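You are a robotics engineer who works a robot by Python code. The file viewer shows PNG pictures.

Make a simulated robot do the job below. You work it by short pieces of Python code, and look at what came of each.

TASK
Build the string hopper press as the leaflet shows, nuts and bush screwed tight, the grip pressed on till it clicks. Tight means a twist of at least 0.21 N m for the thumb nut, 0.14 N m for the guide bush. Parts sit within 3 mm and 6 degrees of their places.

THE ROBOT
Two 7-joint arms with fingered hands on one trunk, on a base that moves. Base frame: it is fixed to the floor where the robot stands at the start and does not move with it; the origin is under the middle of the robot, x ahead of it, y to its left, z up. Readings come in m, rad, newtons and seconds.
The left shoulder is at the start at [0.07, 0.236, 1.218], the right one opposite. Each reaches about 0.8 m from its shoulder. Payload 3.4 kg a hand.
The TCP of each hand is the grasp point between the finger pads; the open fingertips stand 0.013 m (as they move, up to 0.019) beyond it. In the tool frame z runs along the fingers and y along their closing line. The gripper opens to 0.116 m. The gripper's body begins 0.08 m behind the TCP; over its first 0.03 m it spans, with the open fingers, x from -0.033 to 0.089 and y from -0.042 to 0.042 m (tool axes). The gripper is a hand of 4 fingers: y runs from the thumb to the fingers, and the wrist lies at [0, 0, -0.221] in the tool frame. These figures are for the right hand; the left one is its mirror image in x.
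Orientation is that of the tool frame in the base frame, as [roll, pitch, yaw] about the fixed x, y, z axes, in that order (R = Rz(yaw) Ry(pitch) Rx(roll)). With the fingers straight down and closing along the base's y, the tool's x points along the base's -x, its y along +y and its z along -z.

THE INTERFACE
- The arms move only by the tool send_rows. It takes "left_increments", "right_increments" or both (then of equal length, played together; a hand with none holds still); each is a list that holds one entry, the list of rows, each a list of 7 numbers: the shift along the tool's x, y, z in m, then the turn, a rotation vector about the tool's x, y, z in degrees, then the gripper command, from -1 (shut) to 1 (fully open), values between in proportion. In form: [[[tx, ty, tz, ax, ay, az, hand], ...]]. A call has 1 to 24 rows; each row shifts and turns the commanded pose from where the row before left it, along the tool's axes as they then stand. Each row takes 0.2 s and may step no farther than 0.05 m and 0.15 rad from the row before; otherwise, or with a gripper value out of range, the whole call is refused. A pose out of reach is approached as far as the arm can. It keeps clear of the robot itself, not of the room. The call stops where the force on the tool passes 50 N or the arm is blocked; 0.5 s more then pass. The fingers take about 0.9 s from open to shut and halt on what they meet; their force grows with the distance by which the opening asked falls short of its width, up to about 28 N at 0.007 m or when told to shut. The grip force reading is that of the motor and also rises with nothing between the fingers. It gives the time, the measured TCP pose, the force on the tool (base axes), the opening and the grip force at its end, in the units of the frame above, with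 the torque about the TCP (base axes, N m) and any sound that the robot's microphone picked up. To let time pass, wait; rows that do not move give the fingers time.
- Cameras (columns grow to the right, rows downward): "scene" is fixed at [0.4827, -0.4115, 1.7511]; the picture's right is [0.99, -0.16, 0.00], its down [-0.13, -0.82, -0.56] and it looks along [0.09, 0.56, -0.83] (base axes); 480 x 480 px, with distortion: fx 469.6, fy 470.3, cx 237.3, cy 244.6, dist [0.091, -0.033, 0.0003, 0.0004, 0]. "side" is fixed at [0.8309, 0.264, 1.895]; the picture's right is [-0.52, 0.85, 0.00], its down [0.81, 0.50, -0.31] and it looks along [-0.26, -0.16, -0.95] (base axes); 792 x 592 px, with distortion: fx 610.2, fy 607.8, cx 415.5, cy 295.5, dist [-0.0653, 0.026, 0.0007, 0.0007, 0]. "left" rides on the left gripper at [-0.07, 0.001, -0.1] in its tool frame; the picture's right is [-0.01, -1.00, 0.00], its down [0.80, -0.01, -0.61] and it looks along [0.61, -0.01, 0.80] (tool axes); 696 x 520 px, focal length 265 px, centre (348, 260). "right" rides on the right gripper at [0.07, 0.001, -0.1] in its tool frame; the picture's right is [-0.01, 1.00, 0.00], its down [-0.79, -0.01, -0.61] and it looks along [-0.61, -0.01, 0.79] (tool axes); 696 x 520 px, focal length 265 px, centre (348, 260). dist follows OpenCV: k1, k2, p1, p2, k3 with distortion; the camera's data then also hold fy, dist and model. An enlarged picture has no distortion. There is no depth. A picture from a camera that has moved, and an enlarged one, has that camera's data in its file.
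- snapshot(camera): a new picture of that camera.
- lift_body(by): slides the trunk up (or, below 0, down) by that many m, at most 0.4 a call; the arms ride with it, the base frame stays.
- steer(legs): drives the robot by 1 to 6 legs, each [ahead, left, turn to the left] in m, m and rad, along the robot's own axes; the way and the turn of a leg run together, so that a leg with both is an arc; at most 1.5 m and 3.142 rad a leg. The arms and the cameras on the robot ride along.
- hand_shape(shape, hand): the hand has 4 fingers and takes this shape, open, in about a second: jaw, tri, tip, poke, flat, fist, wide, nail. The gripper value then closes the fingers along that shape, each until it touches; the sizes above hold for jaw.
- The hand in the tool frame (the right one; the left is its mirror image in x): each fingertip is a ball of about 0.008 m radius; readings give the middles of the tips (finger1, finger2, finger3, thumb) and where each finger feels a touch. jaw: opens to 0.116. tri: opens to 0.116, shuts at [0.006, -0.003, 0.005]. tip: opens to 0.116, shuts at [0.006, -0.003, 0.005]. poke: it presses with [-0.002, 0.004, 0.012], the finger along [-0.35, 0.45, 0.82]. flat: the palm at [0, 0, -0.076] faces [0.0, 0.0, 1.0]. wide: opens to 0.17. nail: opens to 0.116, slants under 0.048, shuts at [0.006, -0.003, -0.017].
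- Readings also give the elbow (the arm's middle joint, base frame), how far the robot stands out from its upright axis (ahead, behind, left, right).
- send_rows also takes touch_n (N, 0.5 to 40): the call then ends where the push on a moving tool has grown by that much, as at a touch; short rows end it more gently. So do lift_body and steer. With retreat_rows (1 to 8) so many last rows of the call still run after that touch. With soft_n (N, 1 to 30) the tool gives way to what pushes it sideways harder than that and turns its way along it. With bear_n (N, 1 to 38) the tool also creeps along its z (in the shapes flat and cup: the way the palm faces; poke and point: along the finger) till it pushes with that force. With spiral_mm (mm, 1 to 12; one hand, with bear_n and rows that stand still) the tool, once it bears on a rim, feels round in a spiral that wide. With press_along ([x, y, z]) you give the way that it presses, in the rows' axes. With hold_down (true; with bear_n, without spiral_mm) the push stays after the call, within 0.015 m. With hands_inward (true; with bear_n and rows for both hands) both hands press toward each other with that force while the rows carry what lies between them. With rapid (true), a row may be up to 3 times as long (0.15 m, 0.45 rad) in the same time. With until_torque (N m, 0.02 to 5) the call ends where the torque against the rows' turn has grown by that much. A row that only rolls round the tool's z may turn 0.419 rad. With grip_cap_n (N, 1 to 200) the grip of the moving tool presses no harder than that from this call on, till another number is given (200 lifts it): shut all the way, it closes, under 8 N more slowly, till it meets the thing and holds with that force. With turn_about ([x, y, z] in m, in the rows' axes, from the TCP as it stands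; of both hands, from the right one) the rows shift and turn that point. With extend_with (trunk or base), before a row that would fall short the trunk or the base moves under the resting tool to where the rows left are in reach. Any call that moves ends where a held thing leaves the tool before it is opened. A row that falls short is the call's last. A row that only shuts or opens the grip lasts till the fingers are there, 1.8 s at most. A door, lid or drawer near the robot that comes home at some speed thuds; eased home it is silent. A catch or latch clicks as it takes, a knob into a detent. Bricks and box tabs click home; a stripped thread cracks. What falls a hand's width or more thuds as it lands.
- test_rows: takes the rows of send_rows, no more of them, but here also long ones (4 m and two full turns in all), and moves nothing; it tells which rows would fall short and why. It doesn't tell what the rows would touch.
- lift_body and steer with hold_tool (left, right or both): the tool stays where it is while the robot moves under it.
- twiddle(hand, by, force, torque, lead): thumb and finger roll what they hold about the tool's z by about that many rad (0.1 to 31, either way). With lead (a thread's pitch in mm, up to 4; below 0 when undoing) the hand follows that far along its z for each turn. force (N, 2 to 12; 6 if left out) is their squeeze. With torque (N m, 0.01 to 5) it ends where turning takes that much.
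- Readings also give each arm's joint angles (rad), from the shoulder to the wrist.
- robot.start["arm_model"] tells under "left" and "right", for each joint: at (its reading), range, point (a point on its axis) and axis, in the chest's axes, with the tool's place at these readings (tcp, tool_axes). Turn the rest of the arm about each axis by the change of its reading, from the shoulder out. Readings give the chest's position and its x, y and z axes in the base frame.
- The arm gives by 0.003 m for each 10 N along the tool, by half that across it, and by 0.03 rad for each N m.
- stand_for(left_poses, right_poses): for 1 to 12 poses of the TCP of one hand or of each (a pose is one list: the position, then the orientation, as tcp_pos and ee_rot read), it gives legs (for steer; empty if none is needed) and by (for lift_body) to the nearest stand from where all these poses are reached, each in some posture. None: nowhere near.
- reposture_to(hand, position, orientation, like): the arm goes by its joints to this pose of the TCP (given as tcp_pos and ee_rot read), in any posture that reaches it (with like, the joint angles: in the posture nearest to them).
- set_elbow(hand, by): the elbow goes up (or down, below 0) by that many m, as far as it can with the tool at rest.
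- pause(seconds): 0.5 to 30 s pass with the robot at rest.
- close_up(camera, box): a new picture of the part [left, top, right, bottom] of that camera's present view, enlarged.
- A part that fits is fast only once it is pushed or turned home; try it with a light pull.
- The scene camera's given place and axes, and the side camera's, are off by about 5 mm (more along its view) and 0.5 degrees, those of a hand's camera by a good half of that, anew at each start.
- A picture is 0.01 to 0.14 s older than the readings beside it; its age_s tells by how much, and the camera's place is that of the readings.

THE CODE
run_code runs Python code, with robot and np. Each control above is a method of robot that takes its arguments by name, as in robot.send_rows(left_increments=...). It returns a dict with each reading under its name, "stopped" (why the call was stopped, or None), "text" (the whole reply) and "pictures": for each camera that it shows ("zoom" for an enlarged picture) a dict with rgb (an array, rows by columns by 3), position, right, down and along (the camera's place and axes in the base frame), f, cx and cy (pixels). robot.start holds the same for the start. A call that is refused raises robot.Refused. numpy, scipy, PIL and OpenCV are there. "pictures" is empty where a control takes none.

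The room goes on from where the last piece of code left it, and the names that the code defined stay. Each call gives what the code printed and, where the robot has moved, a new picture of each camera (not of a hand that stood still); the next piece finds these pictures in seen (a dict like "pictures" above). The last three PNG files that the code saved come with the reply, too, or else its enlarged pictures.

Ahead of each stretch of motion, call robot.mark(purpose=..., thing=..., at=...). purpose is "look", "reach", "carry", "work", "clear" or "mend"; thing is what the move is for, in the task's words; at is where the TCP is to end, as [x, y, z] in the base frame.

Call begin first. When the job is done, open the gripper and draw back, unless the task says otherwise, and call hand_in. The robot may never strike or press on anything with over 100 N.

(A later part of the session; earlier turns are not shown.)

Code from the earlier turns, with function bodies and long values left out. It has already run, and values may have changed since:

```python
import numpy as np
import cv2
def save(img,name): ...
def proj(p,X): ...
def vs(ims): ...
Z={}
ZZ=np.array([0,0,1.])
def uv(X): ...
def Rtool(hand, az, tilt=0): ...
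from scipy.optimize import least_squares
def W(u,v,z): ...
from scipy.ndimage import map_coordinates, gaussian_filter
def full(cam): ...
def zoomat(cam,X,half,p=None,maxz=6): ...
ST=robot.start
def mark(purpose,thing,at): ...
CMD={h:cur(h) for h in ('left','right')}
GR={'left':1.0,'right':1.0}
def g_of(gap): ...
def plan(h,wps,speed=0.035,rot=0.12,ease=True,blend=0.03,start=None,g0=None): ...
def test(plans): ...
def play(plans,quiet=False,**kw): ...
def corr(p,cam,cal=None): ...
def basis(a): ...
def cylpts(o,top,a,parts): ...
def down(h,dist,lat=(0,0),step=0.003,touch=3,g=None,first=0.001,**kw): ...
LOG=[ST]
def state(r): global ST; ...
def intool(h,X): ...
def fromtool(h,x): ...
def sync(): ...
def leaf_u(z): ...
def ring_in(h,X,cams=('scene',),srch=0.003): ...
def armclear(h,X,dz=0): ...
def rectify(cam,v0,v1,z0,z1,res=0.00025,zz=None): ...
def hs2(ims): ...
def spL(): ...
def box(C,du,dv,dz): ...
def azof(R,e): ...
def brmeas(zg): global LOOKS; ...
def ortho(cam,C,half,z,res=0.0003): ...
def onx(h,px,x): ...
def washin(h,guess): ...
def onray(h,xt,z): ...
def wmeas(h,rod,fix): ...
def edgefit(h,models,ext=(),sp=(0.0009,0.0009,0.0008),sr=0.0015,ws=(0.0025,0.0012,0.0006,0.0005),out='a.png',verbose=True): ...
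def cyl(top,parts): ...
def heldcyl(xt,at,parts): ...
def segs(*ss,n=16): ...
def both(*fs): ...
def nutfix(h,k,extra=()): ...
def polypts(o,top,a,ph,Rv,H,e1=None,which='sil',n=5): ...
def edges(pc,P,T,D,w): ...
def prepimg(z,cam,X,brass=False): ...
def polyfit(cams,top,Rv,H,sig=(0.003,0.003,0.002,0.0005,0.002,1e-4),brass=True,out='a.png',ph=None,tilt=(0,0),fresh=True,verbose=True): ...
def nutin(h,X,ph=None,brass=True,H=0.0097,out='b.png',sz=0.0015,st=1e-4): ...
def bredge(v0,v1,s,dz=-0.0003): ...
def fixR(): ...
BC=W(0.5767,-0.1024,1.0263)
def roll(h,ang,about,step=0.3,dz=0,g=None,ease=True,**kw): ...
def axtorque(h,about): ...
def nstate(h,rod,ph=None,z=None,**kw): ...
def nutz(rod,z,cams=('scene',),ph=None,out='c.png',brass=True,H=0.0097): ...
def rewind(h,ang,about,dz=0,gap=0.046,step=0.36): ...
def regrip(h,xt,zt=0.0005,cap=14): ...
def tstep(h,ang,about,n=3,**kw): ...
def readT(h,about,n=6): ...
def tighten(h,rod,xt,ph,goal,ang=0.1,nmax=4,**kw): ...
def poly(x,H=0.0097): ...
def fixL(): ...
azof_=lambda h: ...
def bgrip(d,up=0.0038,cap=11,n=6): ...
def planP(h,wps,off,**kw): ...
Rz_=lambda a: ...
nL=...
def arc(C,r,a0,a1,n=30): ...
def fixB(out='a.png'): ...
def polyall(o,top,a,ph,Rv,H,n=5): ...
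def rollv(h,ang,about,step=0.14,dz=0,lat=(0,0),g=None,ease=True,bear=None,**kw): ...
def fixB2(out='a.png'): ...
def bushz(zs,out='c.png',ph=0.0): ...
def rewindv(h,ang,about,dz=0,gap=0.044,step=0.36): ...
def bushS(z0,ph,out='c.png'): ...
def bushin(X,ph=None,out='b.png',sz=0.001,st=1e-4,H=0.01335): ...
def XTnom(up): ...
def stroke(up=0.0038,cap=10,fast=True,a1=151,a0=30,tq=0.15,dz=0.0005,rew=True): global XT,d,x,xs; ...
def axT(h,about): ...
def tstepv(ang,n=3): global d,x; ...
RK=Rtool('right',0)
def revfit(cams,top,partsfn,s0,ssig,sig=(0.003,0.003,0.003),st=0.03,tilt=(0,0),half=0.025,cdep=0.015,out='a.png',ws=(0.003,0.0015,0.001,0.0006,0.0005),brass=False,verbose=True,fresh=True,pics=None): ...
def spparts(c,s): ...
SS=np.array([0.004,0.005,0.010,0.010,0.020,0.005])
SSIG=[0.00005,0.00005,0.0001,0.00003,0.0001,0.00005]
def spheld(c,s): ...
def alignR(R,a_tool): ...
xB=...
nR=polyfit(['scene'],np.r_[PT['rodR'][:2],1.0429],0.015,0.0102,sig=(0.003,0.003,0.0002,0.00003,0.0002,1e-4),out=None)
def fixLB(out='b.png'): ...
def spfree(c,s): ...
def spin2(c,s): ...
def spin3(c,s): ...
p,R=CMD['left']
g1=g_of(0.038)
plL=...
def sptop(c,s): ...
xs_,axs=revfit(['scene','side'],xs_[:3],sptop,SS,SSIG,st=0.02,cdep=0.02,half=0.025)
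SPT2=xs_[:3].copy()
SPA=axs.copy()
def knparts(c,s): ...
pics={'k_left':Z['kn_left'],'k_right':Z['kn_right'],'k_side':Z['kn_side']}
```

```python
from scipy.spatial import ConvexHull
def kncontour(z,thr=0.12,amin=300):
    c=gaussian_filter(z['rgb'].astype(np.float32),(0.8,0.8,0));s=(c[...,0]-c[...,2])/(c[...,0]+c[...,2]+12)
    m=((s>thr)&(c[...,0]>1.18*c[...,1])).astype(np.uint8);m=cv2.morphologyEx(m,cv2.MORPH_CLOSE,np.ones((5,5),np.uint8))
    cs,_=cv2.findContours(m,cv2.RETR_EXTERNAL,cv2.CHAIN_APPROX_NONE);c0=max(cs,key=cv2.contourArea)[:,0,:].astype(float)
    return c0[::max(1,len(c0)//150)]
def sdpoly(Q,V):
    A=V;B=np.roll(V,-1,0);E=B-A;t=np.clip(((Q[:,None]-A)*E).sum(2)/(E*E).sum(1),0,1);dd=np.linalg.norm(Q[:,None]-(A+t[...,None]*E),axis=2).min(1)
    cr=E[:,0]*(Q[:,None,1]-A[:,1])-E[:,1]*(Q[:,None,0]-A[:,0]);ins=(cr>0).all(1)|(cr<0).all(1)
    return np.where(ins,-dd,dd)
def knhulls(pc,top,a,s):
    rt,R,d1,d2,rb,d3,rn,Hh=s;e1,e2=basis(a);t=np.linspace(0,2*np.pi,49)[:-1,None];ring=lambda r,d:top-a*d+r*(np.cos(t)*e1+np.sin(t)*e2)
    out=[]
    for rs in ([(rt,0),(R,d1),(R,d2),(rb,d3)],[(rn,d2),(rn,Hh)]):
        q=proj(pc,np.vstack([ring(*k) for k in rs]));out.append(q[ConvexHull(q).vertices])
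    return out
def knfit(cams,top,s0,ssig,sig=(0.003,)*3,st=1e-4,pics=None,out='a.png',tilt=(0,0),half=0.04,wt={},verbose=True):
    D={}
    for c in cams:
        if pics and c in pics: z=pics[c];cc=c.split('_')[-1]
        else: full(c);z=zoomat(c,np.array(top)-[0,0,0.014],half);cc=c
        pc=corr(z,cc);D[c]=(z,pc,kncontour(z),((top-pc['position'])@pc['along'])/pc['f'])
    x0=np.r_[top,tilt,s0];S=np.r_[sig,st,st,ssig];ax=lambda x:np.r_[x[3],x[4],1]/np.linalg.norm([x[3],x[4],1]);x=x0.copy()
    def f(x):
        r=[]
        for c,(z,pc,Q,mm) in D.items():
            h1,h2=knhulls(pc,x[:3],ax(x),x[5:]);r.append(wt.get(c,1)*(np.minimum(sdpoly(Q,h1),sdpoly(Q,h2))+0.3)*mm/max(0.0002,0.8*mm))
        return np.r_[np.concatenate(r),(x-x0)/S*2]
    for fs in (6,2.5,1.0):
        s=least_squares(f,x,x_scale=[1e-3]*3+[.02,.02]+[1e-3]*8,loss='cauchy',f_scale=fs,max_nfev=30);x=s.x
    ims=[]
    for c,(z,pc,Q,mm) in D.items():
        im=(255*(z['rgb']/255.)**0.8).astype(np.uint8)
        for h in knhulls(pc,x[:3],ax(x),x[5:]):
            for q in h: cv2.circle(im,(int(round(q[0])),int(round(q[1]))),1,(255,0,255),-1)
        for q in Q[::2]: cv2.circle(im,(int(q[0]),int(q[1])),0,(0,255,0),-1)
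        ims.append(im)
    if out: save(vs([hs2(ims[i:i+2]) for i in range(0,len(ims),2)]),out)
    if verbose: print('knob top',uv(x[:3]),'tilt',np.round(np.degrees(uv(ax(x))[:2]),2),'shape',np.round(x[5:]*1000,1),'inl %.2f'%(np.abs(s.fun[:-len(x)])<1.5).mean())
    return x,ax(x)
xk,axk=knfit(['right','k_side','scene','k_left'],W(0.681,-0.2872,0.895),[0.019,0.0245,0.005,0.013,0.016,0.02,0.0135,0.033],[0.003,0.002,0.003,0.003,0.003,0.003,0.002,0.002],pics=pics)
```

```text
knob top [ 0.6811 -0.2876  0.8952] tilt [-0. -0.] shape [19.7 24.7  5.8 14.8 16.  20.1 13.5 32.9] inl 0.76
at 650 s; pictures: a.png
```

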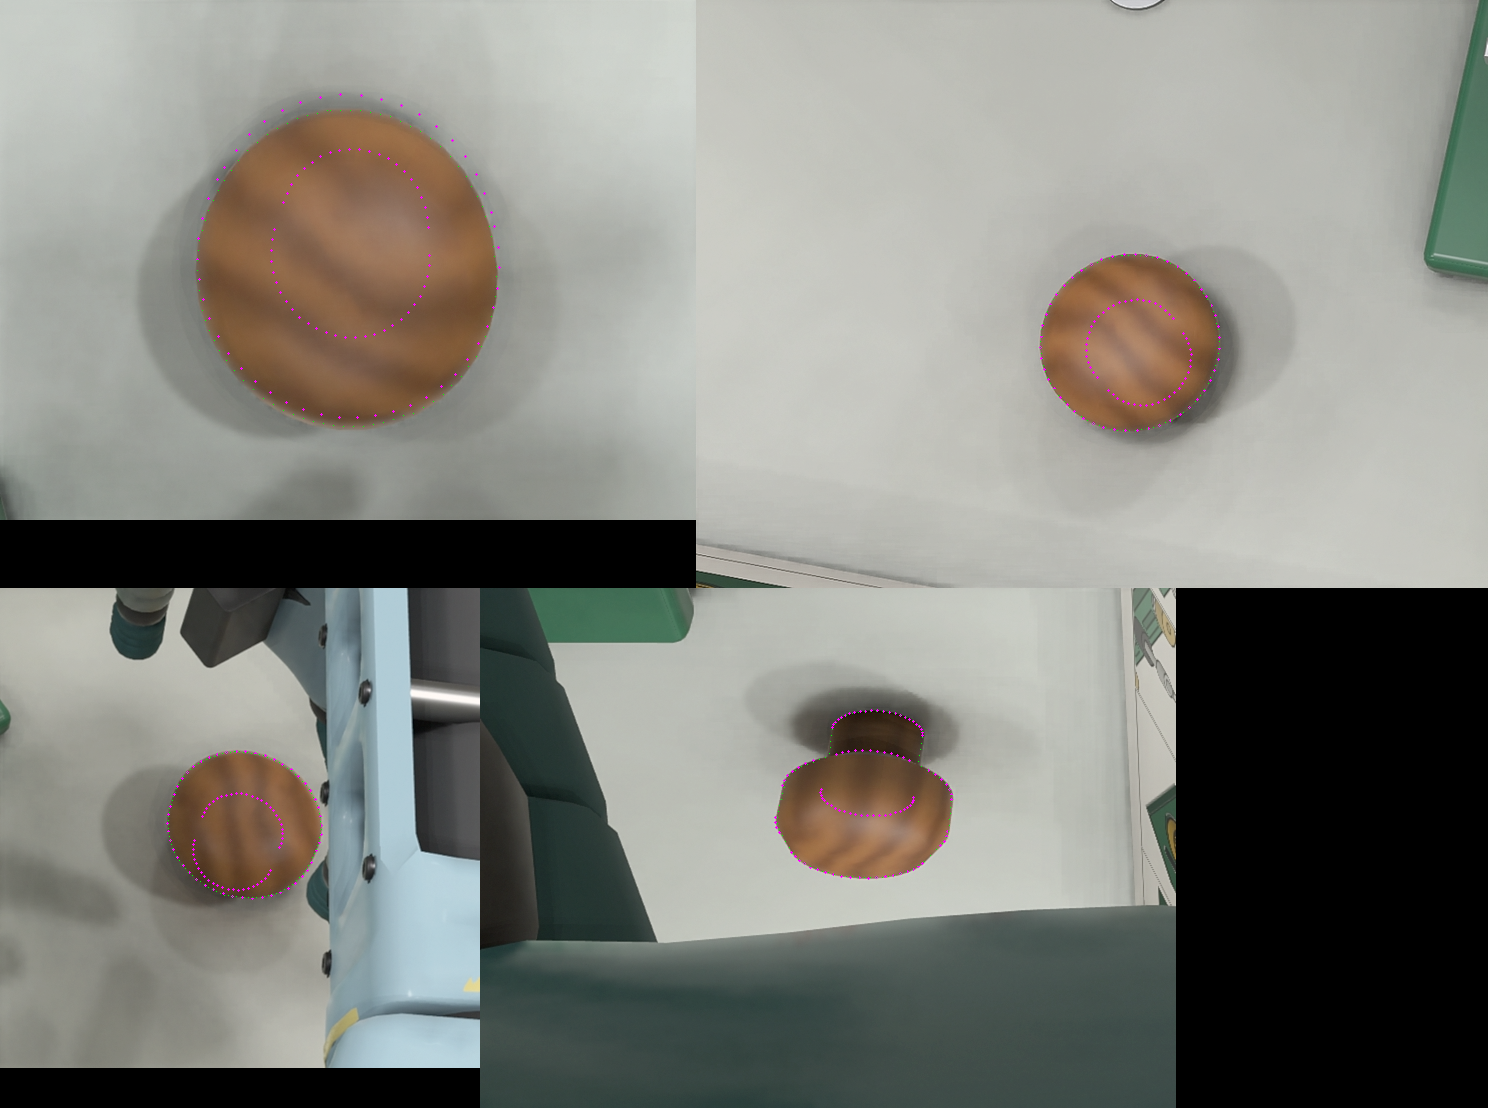

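```python
KS=xk[5:].copy();KT=xk[:3].copy();KSIG=[1e-5]*8
mark('reach','grip',KT+[0,0,-0.005])
r=state(robot.hand_shape(shape='jaw',hand='right'));sync();GR['right']=1.0
tgt=KT+[0,0,-0.005]+W(0.001,0,0)
pl=plan('right',[(tgt+[0,0,0.035],RK,g_of(0.075)),(tgt+[0,0,0.002],RK,g_of(0.066))],speed=0.02,blend=0.015)
r=play({'right':pl})
xk,axk=knfit(['right'],KT,KS,KSIG,sig=(0.003,0.003,0.0015))
xt=intool('right',xk[:3]);print(np.round(xt*1000,2),ST['right_fingertips'])
```

```text
t=653.3 stopped=None
 right uvz=[ 0.6836 -0.2883  0.892 ] lean=[-0.12 -0.15] F=[ 0.6  0.3 -0.3] M=[ 0.01 -0.01 -0.02] gap=0.0605 gf=0.0 q=[ 1.49  0.76 -1.77  1.64 -1.65  1.33 -0.68]
 right joints allow a turn about the tool's z of: [3.665, -2.269]
 err right [ 1.4 -0.7 -0.2] [-0.15  0.11 -0.18]
knob top [ 0.6816 -0.2876  0.8949] tilt [0. 0.] shape [19.7 24.7  5.8 14.8 16.  20.1 13.5 32.9] inl 0.70
[-3.14 -0.56 -4.16] [[0.0185, 0.0373, 0.0055], [-0.0189, 0.0378, 0.0051], [-0.019, -0.039, 0.0044], [0.0177, -0.0381, 0.0048]]
at 653 s; pictures: scene, right, side, a.png
```

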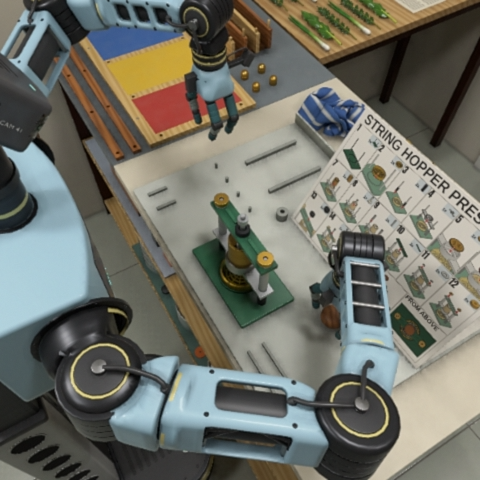

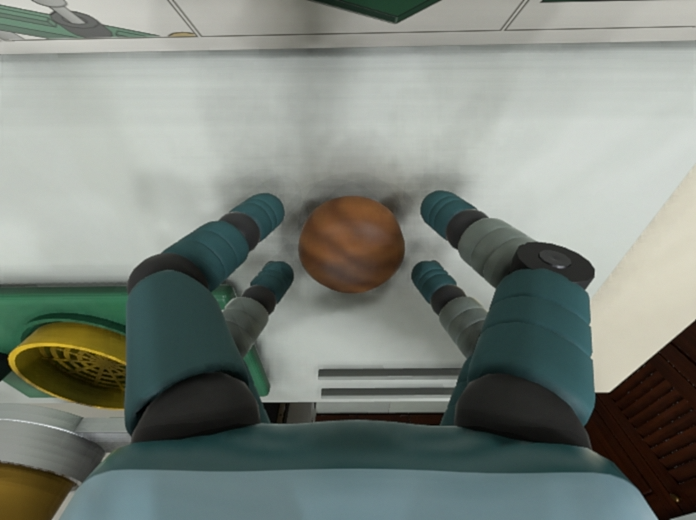

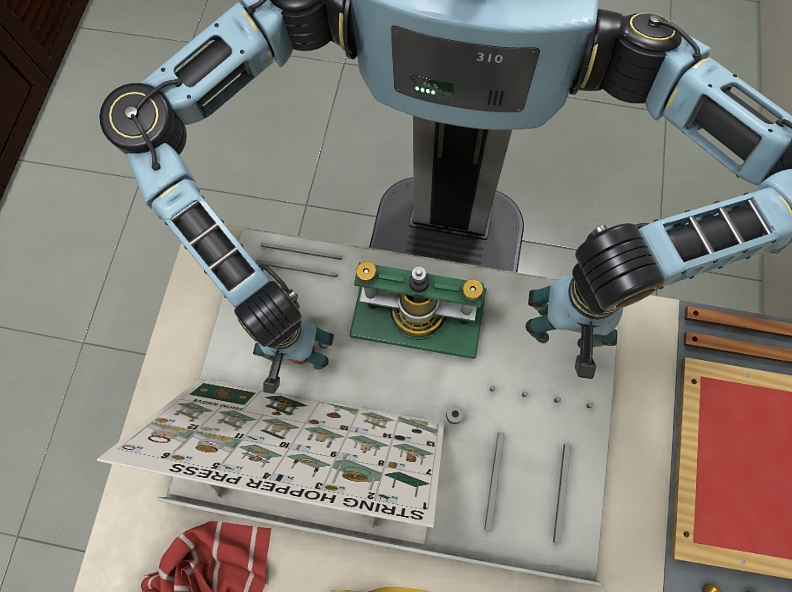

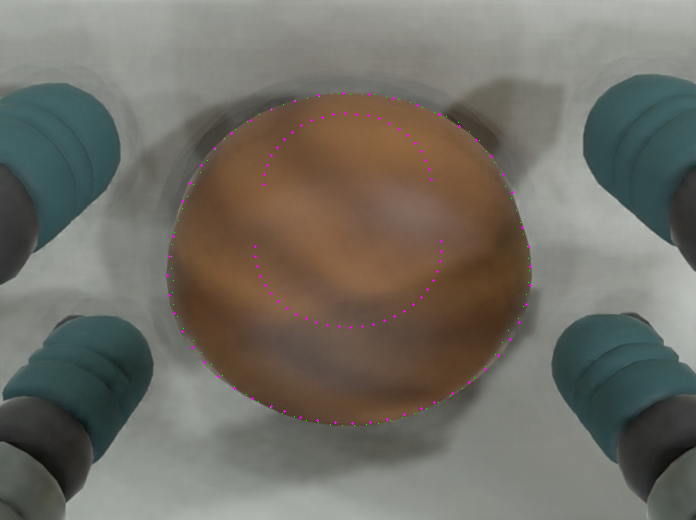

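```python
p,R=CMD['right'];p=p+R@((xt-np.array([0,0,-0.005]))*0.85)
r=play({'right':[(p,R,g_of(0.052))]+[(p,R,-1)]*7},grip_cap_n=24)
xk,axk=knfit(['right'],xk[:3],KS,KSIG,sig=(0.003,0.003,0.0015))
xt=intool('right',xk[:3]);print(np.round(xt*1000,2),ST['right_fingertips'])
```

```text
t=655.8 stopped=None
 right uvz=[ 0.6813 -0.288   0.8912] lean=[-0.12 -0.15] F=[-0.8 -0.6  0.6] M=[-0.02  0.02 -0.01] gap=0.032 gf=23.6 q=[ 1.49  0.77 -1.77  1.66 -1.66  1.33 -0.67]
 left_mean force: [-0.04, -0.2, 0.09]
 right_mean force: [-0.07, -0.01, -0.05]
 right_touch: [[0.0162, 0.0189, 0.0051], [-0.0155, 0.0206, 0.0037], [-0.0154, -0.0176, 0.0043], [0.0162, -0.017, 0.003]]
 right joints allow a turn about the tool's z of: [3.665, -2.269]
 err right [-0.7 -0.3  1.2] [ 0.16  0.07 -0.25]
knob top [ 0.679  -0.2884  0.8975] tilt [ 0. -0.] shape [19.7 24.7  5.8 14.8 16.  20.1 13.5 32.9] inl 0.56
[-0.53  0.74 -6.39] [[0.0183, 0.0228, 0.0041], [-0.019, 0.0232, 0.0035], [-0.0185, -0.0213, 0.0041], [0.0202, -0.0215, 0.0027]]
at 656 s; pictures: scene, right, side, a.png
```

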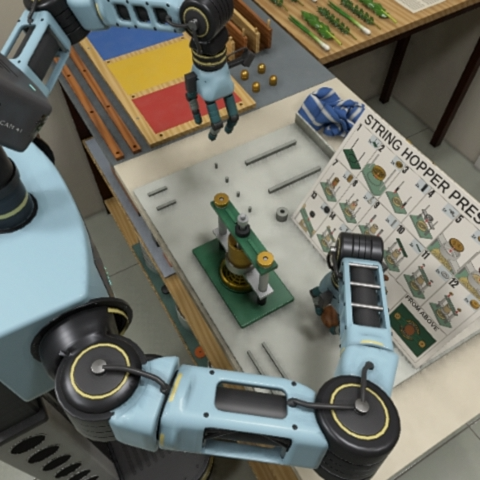

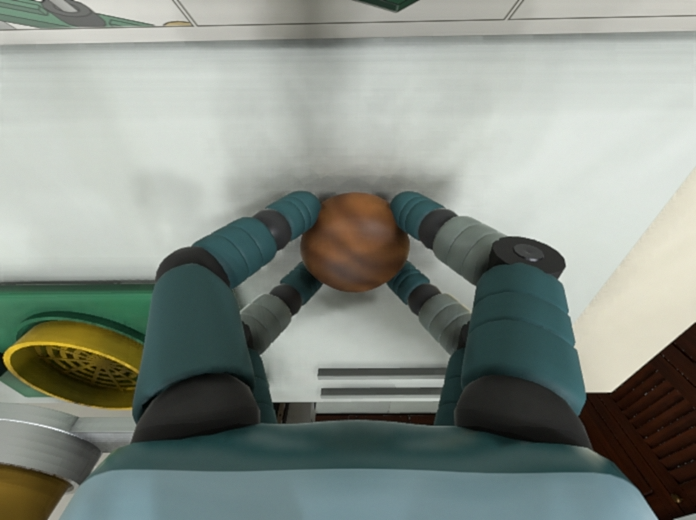

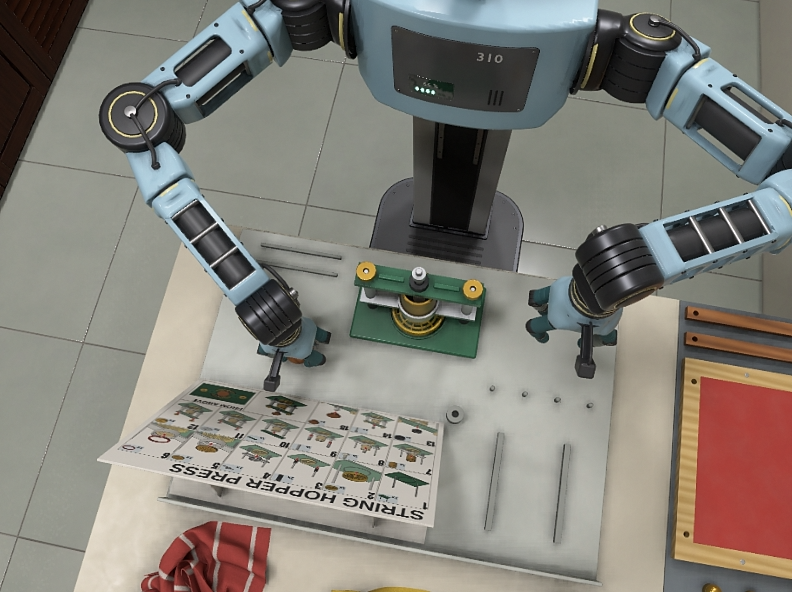

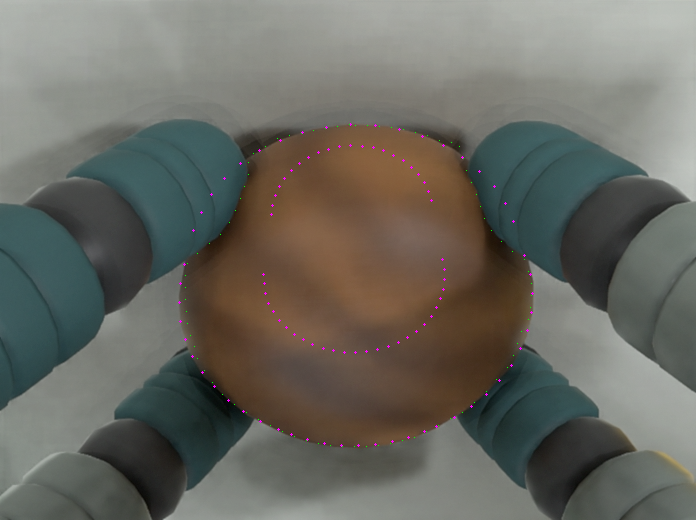

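```python
XK=np.array([-0.0003,0.0007,-0.006]);HK=0.033
p,R=CMD['right'];T0=p+R@XK
pl=planP('right',[(T0+[0,0,0.03],RK),(W(0.664,-0.26,1.06),RK),(W(0.612,-0.165,1.138),RK),(SPT2+[0,0,HK+0.013],RK)],XK,speed=0.028,blend=0.04)
for q,Rq,g in pl: print(uv(q+Rq@XK-[0,0,HK]))
test({'right':pl})
mark('carry','grip',pl[-1][0]-[0,0,0.02])
r=play({'right':pl})
full('right');full('left');full('scene');full('side')
X=SPT2+[0,0,0.012]
save(vs([hs2([zoomat('left',X,0.04)['rgb'],zoomat('scene',X,0.04)['rgb']]),hs2([zoomat('side',X,0.04)['rgb'],zoomat('right',X,0.04)['rgb']])]),'a.png')
```

```text
[ 0.6792 -0.2884  0.8779]
[ 0.6779 -0.2859  0.9053]
[ 0.6748 -0.2802  0.9323]
[ 0.6717 -0.2745  0.9593]
[ 0.6687 -0.2687  0.9862]
[ 0.6644 -0.2609  1.0116]
[ 0.6575 -0.2482  1.0332]
[ 0.6479 -0.2306  1.0511]
[ 0.6371 -0.2109  1.0673]
[ 0.6263 -0.1912  1.0835]
[ 0.615  -0.1707  1.096 ]
[ 0.6025 -0.1488  1.1003]
[ 0.589  -0.1254  1.0971]
[ 0.5801 -0.1101  1.094 ]
[ 0.5766 -0.1041  1.0928]
right (15 rows): every row is in reach
right fingertips at the last pose, as now bent (base frame): [[0.601, 0.098, 1.117], [0.566, 0.083, 1.117], [0.55, 0.126, 1.117], [0.586, 0.14, 1.118]]
t=659.4 stopped=None
 right uvz=[ 0.5763 -0.1027  1.119 ] lean=[0.29 0.15] F=[0.6 0.6 0.2] M=[-0.    0.02 -0.03] gap=0.0321 gf=24.1 q=[ 1.88  0.36 -1.49  1.79 -1.25  1.68 -0.12]
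 right_touch: [[0.0158, 0.019, 0.004], [-0.0157, 0.0197, 0.005], [-0.0157, -0.0198, 0.0044], [0.016, -0.0179, 0.0045]]
 right joints allow a turn about the tool's z of: [3.84, -2.793]
 err right [-0.6  0.8 -0.8] [ 0.15 -0.29 -0.13]
at 659 s; pictures: scene, right, side, a.png
```

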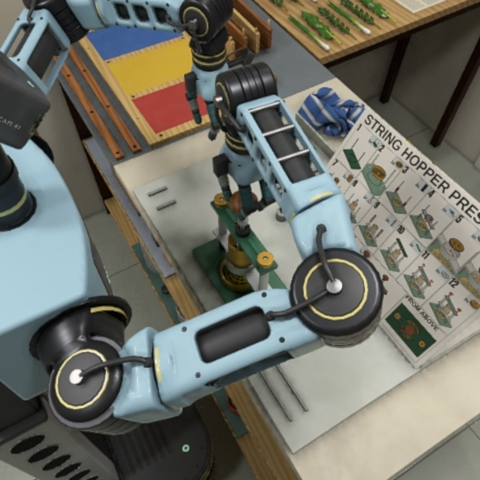

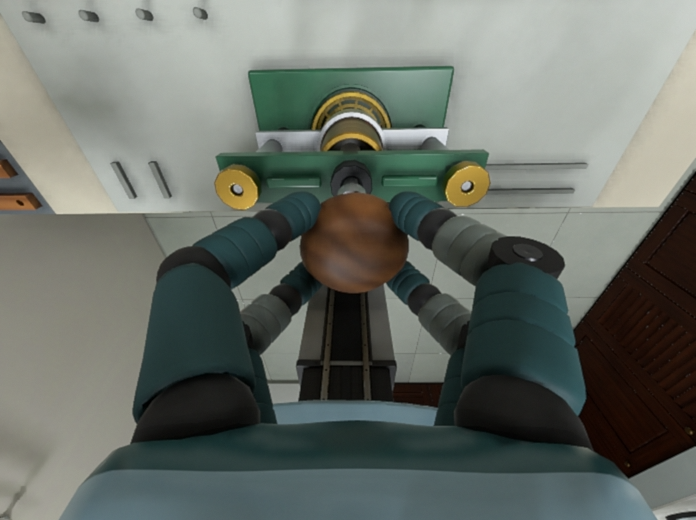

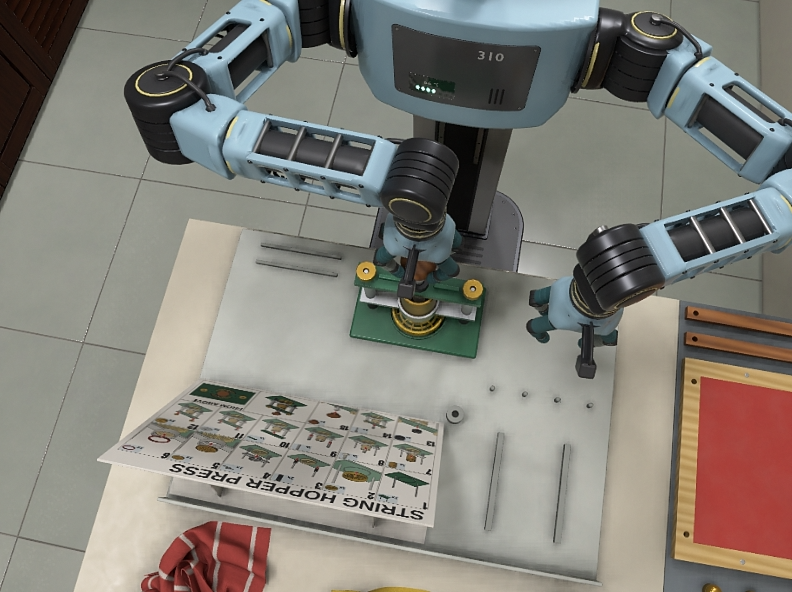

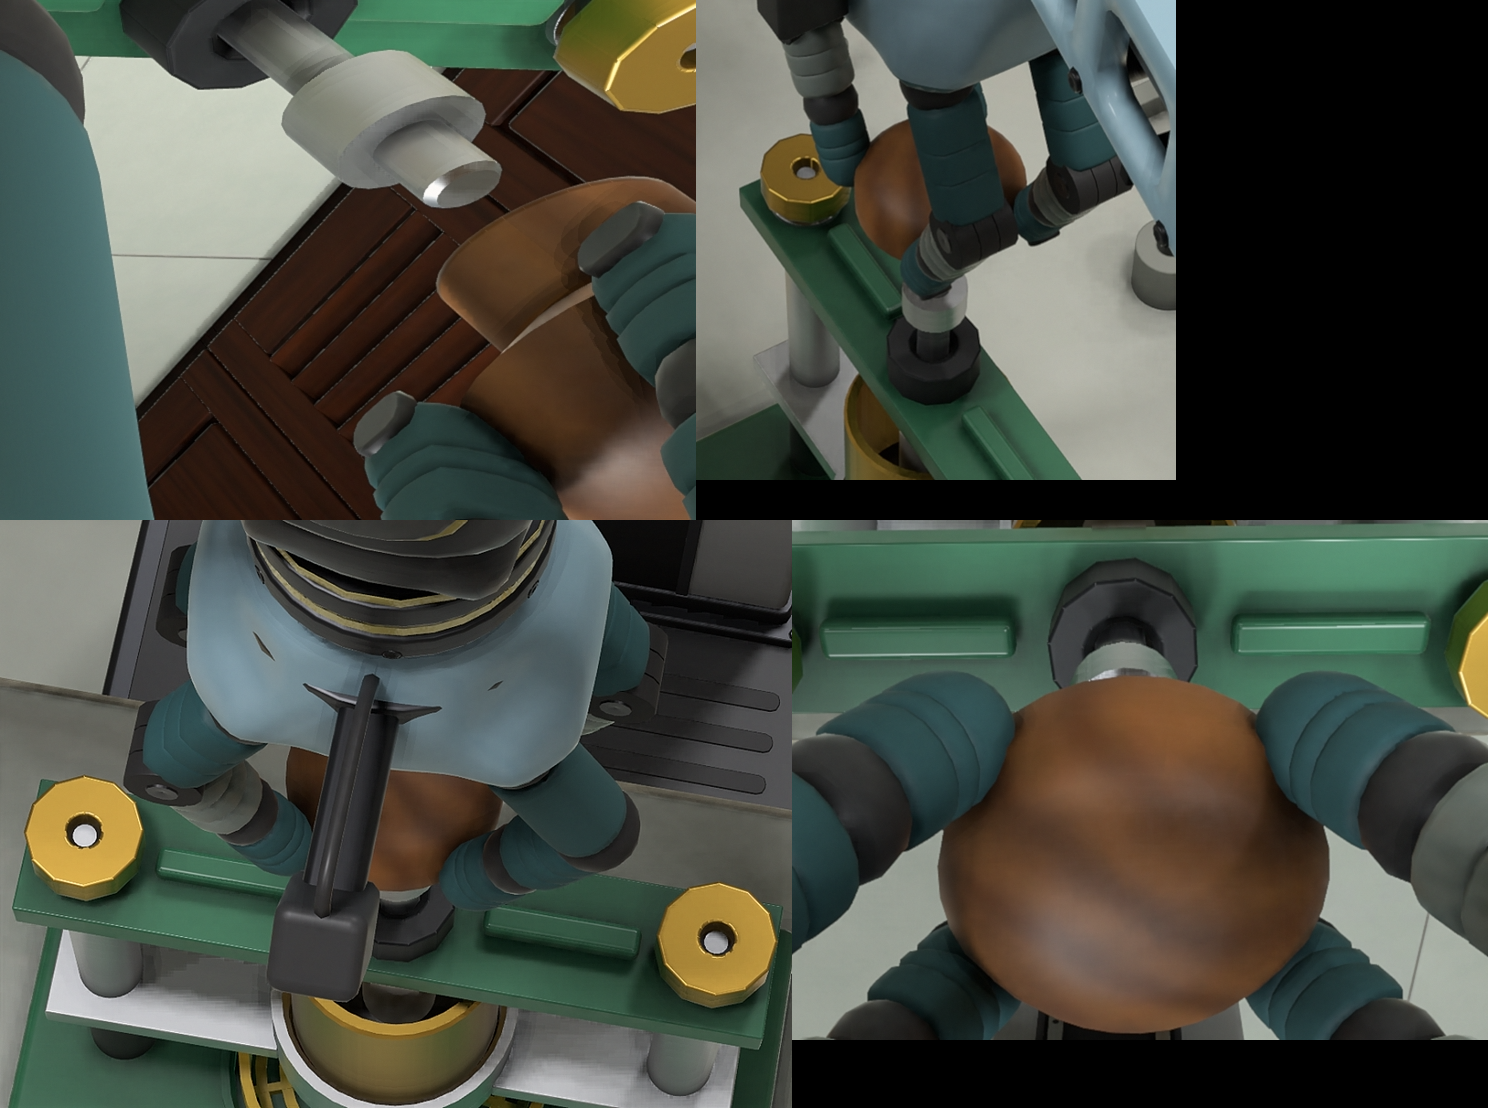

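```python
nL=polyfit(['scene','side'],nL[:3],0.015,0.0102,sig=(0.001,0.001,0.0003,0.00003,0.0002,1e-4),ph=np.radians(6),out=None)
def fixR2(out='b.png'): edgefit('right',[(nL[:3],0.022,poly(nL)),(nR[:3],0.022,poly(nR)),(BC,0.05,segs(bredge(-0.05,0.05,1,-0.0097),n=30))],out=out)
fixR2()
xk,axk=knfit(['right','side'],fromtool('right',XK),KS,KSIG,sig=(0.002,0.002,0.002),out=None,wt={'side':0.5})
print(np.round(intool('right',xk[:3])*1000,2))
spl=lambda o:cylpts(o,SPT2,SPA,[('c',0.004,0,'all'),('s',0.005,0.002,0.008,(1,-1)),('s',0.01,0.011,0.020,(1,-1)),('c',0.01,0.0212,(-70,70)),('c',0.01,0.010,(-80,80)),('s',0.005,0.03,0.039,(1,-1))])
edgefit('left',[(SPT2-[0,0,0.015],0.025,spl),(xB[:3],0.022,poly(xB,0.0131))],sp=(0.0015,0.0015,0.0015),sr=0.004,out='c.png',ws=(0.004,0.0025,0.0012,0.0006,0.0005))
full('left');z=zoomat('left',SPT2+[0,0,0.012],0.03);pc=corr(z,'left');im=(255*(z['rgb']/255.)**0.7).astype(np.uint8)
for h in knhulls(pc,xk[:3],ZZ,KS):
    for q in h: cv2.circle(im,(int(round(q[0])),int(round(q[1]))),1,(255,0,255),-1)
for q in proj(pc,spl(pc['position'])[0]): cv2.circle(im,(int(round(q[0])),int(round(q[1]))),1,(0,255,0),-1)
save(im,'a.png')
print('neck to peg',np.round(uv(SPT2-(xk[:3]-[0,0,HK]))*1000,2))
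```

```text
poly top [ 0.5759 -0.0231  1.0425] Rv 15.03 H 10.18 ph 6.9 tilt [0. 0.] inl 0.81
edgefit right shift [ 0.96 -1.92  0.35] rot [ 0.2 -0.1 -2. ] inl 0.91
knob top [ 0.5773 -0.1046  1.1256] tilt [ 0. -0.] shape [19.7 24.7  5.8 14.8 16.  20.1 13.5 32.9] inl 0.40
[-0.87  0.47 -6.05]
edgefit left shift [-0.55  1.26  1.8 ] rot [ 0.2 -4.1  0.5] inl 0.92
neck to peg [ -0.61   0.44 -12.76]
at 659 s; pictures: b.png, c.png, a.png
```

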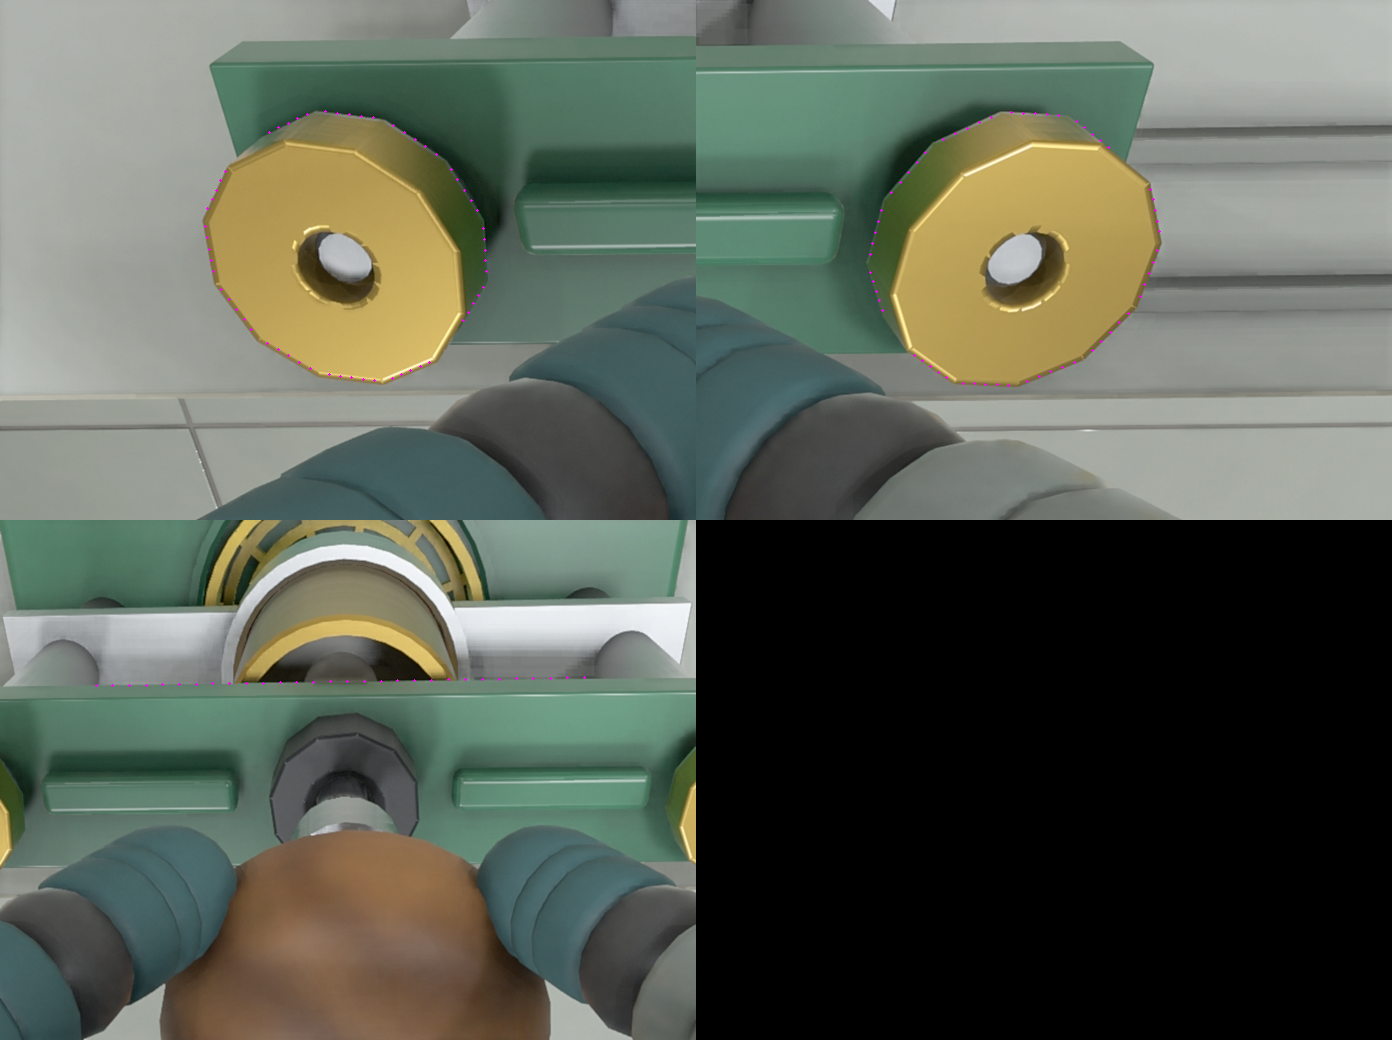

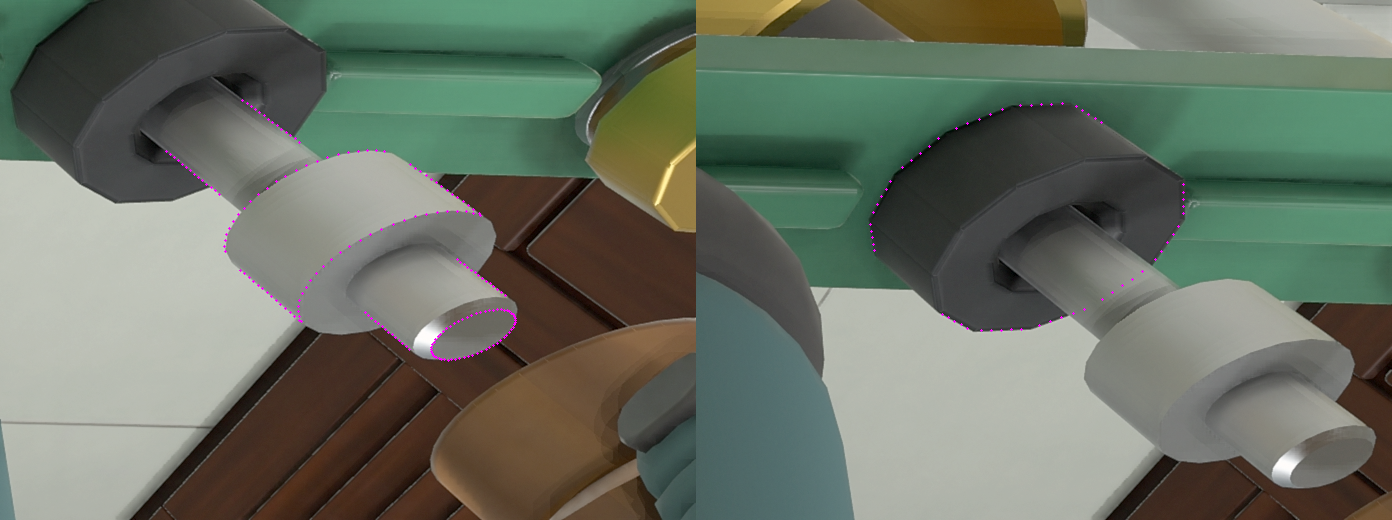

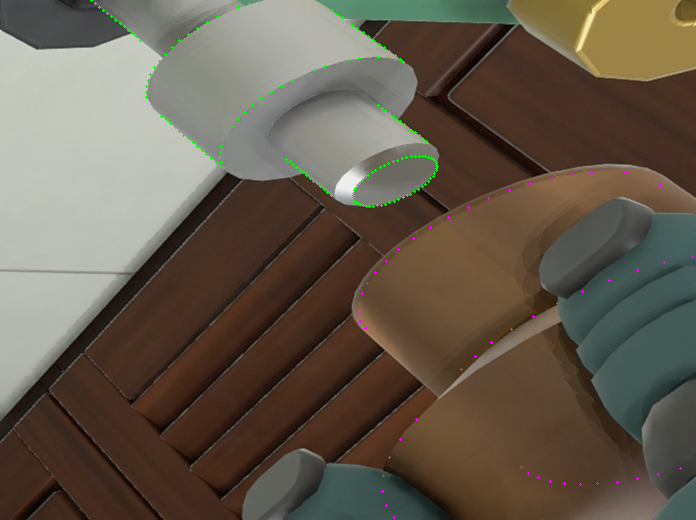

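```python
XK=intool('right',xk[:3])
r=down('right',0.024,lat=(-0.0005,0.0005),step=0.003,touch=4,first=0.003)
print(r['stopped'],r.get('sound'))
def kview():
    global xk
    fixR2(out=None)
    xk,_=knfit(['right'],fromtool('right',XK),KS,KSIG,sig=(0.002,0.002,0.002),out=None)
    print('in tool',np.round(intool('right',xk[:3])*1000,2),'neck bottom',uv(xk[:3]-[0,0,HK]),'neck to peg top',np.round(uv(SPT2-(xk[:3]-[0,0,HK]))*1000,2))
    full('left');full('scene');X=SPT2-[0,0,0.012]
    save(hs2([(255*(zoomat('left',X,0.035)['rgb']/255.)**0.7).astype(np.uint8),zoomat('scene',X,0.03)['rgb']]),'a.png')
kview()
```

```text
t=661.6 stopped=None
 right uvz=[ 0.5768 -0.1028  1.0959] lean=[0.29 0.15] F=[0.4 0.  3.2] M=[-0.02  0.02  0.01] gap=0.0321 gf=23.9 q=[ 1.87  0.36 -1.54  1.82 -1.27  1.63 -0.11]
 right_touch: [[0.0153, 0.0192, 0.0044], [-0.0159, 0.0196, 0.0032], [-0.0158, -0.0192, 0.004], [0.0155, -0.0184, 0.0035]]
 right joints allow a turn about the tool's z of: [3.84, -2.793]
 err right [ 0.1 -1.1  0.7] [-0.04 -0.02 -0.03]
None None
edgefit right shift [ 2.25 -0.62  0.78] rot [ 0.1 -0.2 -3.7] inl 0.78
knob top [ 0.5769 -0.1027  1.1038] tilt [ 0. -0.] shape [19.7 24.7  5.8 14.8 16.  20.1 13.5 32.9] inl 0.59
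in tool [-0.8   0.46 -6.28] neck bottom [ 0.5769 -0.1027  1.0708] neck to peg top [-0.21 -1.47  8.98]
at 662 s; pictures: scene, right, side, a.png
```

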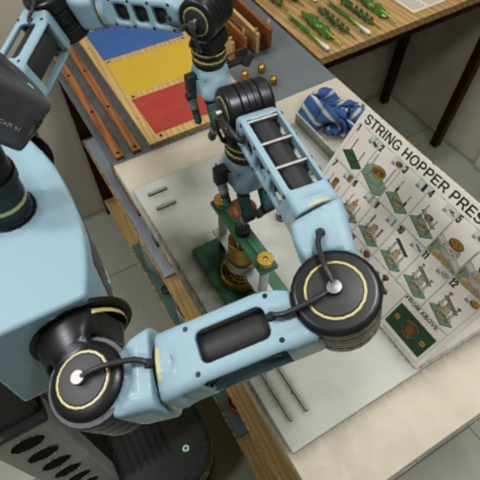

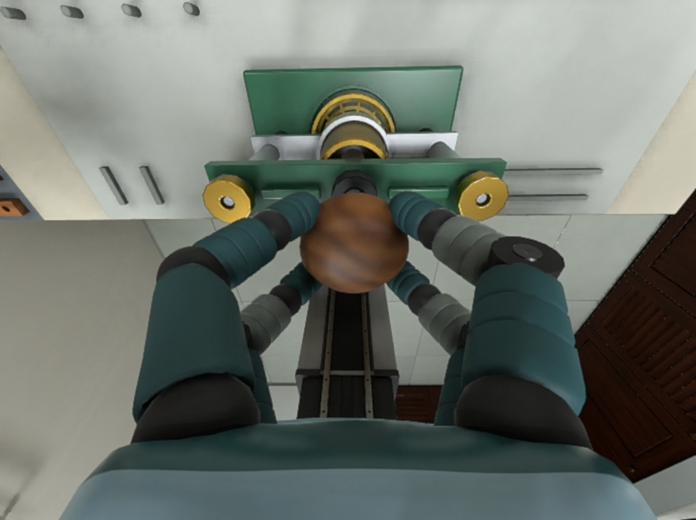

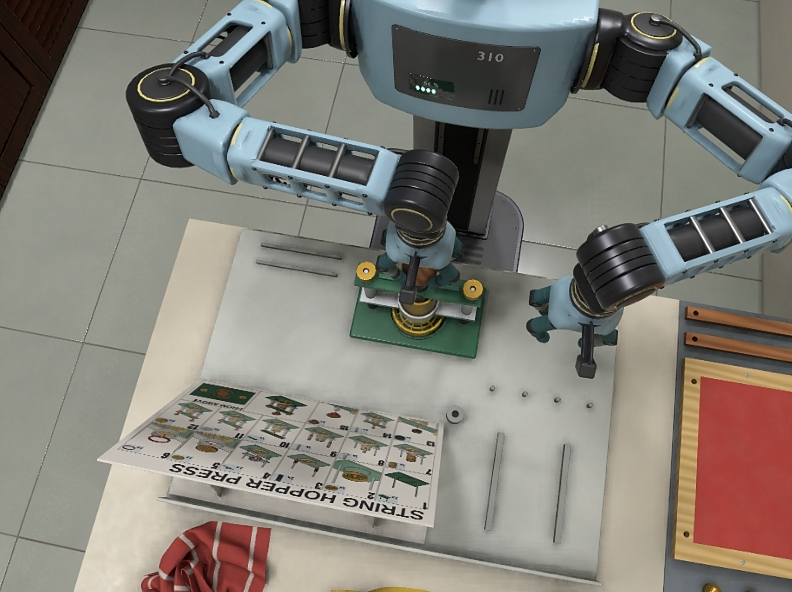

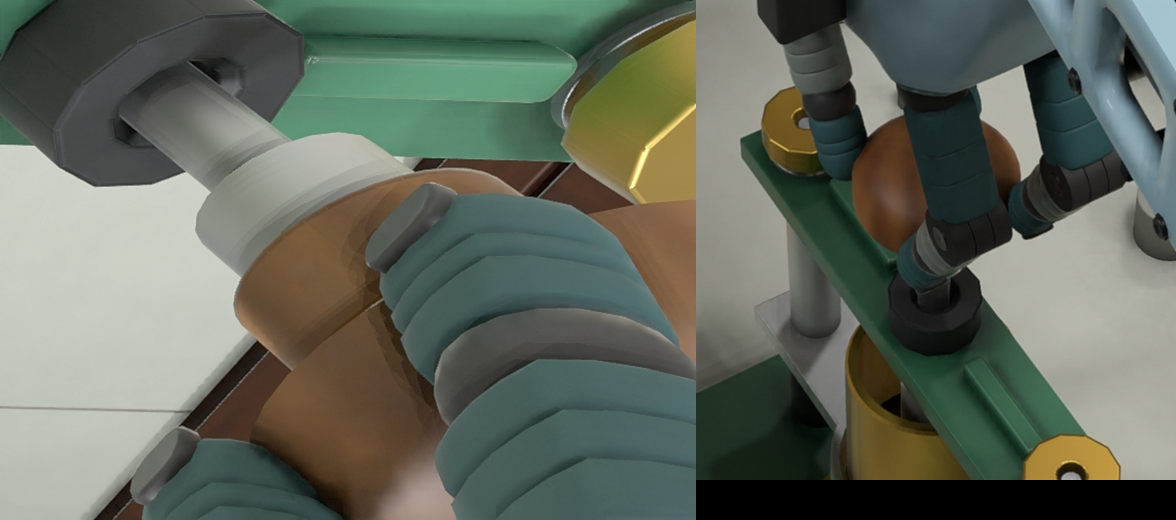

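```python
mark('work','grip',CMD['right'][0]-[0,0,0.002])
r=down('right',0.008,step=0.0012,touch=20,first=0.0012)
print(r['stopped'],r.get('sound'));print([l for l in r['text'].split('\n') if 'sound' in l.lower() or 'click' in l.lower()])
kview()
```

```text
t=663.6 stopped=None
 right uvz=[ 0.5753 -0.102   1.0954] lean=[0.46 0.15] F=[-0.8 -0.5 16.9] M=[-0.05 -0.01  0.02] gap=0.0318 gf=24.4 q=[ 1.86  0.37 -1.54  1.82 -1.28  1.62 -0.11]
 right_touch: [[0.0166, 0.0199, 0.0041], [-0.0155, 0.0195, 0.0035], [-0.0157, -0.0185, 0.0038], [0.0162, -0.0181, 0.0043]]
 right joints allow a turn about the tool's z of: [3.84, -2.793]
 heard: snap
 err right [-0.2 -0.4  6.6] [ 0.02 -0.19  0.04]
None None
[]
edgefit right shift [1.73 0.19 0.51] rot [ 0.3 -0.1 -1.8] inl 0.77
knob top [ 0.5756 -0.103   1.1025] tilt [ 0. -0.] shape [19.7 24.7  5.8 14.8 16.  20.1 13.5 32.9] inl 0.56
in tool [-0.79  0.36 -6.69] neck bottom [ 0.5756 -0.103   1.0695] neck to peg top [ 1.01 -1.14 10.31]
at 664 s; pictures: scene, side, a.png
```

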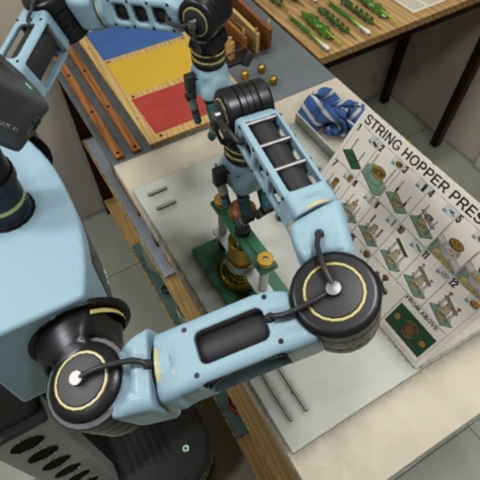

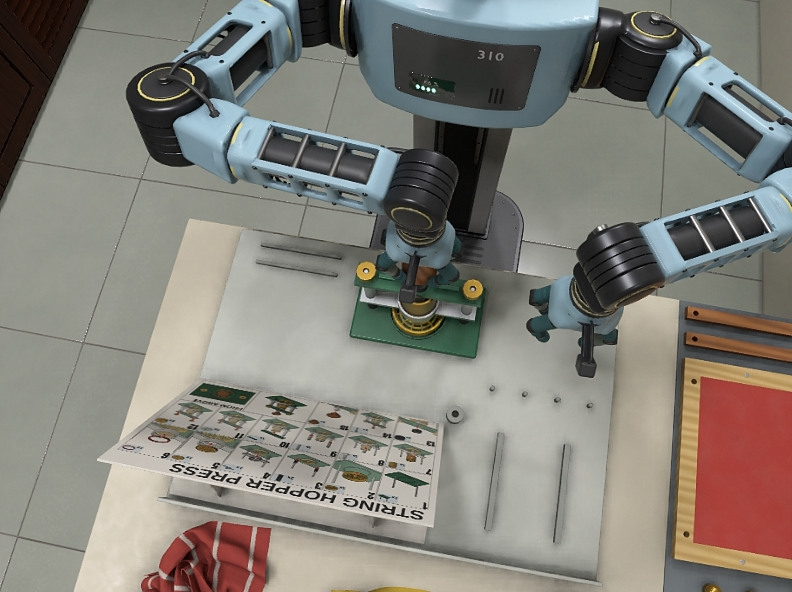

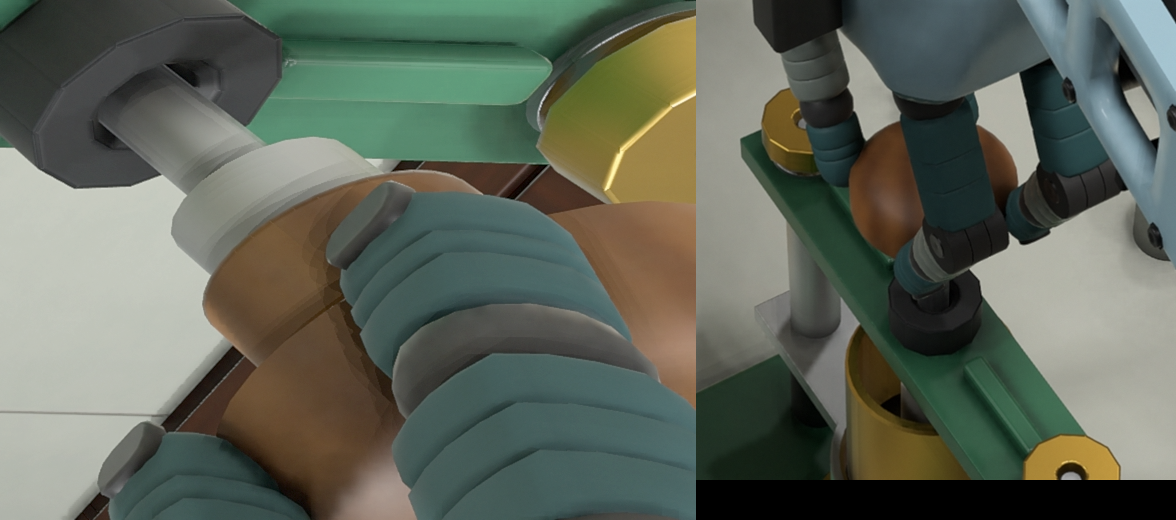

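```python
print([(L['time'],L['heard']) for L in LOG if 'heard' in L])
p,R=CMD['right']
r=play({'right':[(p+[0,0,d],R,-1) for d in (0.003,0.006,0.008,0.0095,0.0105,0.0105,0.0105)]})
kview()
```

```text
[(663.6, 'snap')]
t=665.6 stopped=None
 right uvz=[ 0.5758 -0.1021  1.0989] lean=[0.17 0.03] F=[-0.3 -1.  -0.8] M=[-0.07  0.06 -0.02] gap=0.032 gf=23.9 q=[ 1.87  0.36 -1.54  1.82 -1.27  1.63 -0.11]
 left_mean force: [0.18, -0.1, -0.12]
 right_mean force: [-0.21, -0.72, -1.22]
 right_touch: [[0.0162, 0.0191, 0.0045], [-0.0157, 0.0193, 0.0039], [-0.0158, -0.0185, 0.0036], [0.0164, -0.018, 0.0045]]
 right joints allow a turn about the tool's z of: [3.84, -2.793]
 err right [ 1.1  0.7 -6.9] [-0.08  0.3  -0.06]
edgefit right shift [ 1.53 -1.69  0.29] rot [ 0.1  0.1 -1.5] inl 0.8
knob top [ 0.5768 -0.1031  1.1057] tilt [ 0. -0.] shape [19.7 24.7  5.8 14.8 16.  20.1 13.5 32.9] inl 0.53
in tool [-0.79  0.19 -6.29] neck bottom [ 0.5768 -0.1031  1.0727] neck to peg top [-0.18 -1.02  7.15]
at 666 s; pictures: scene, right, side, a.png
```

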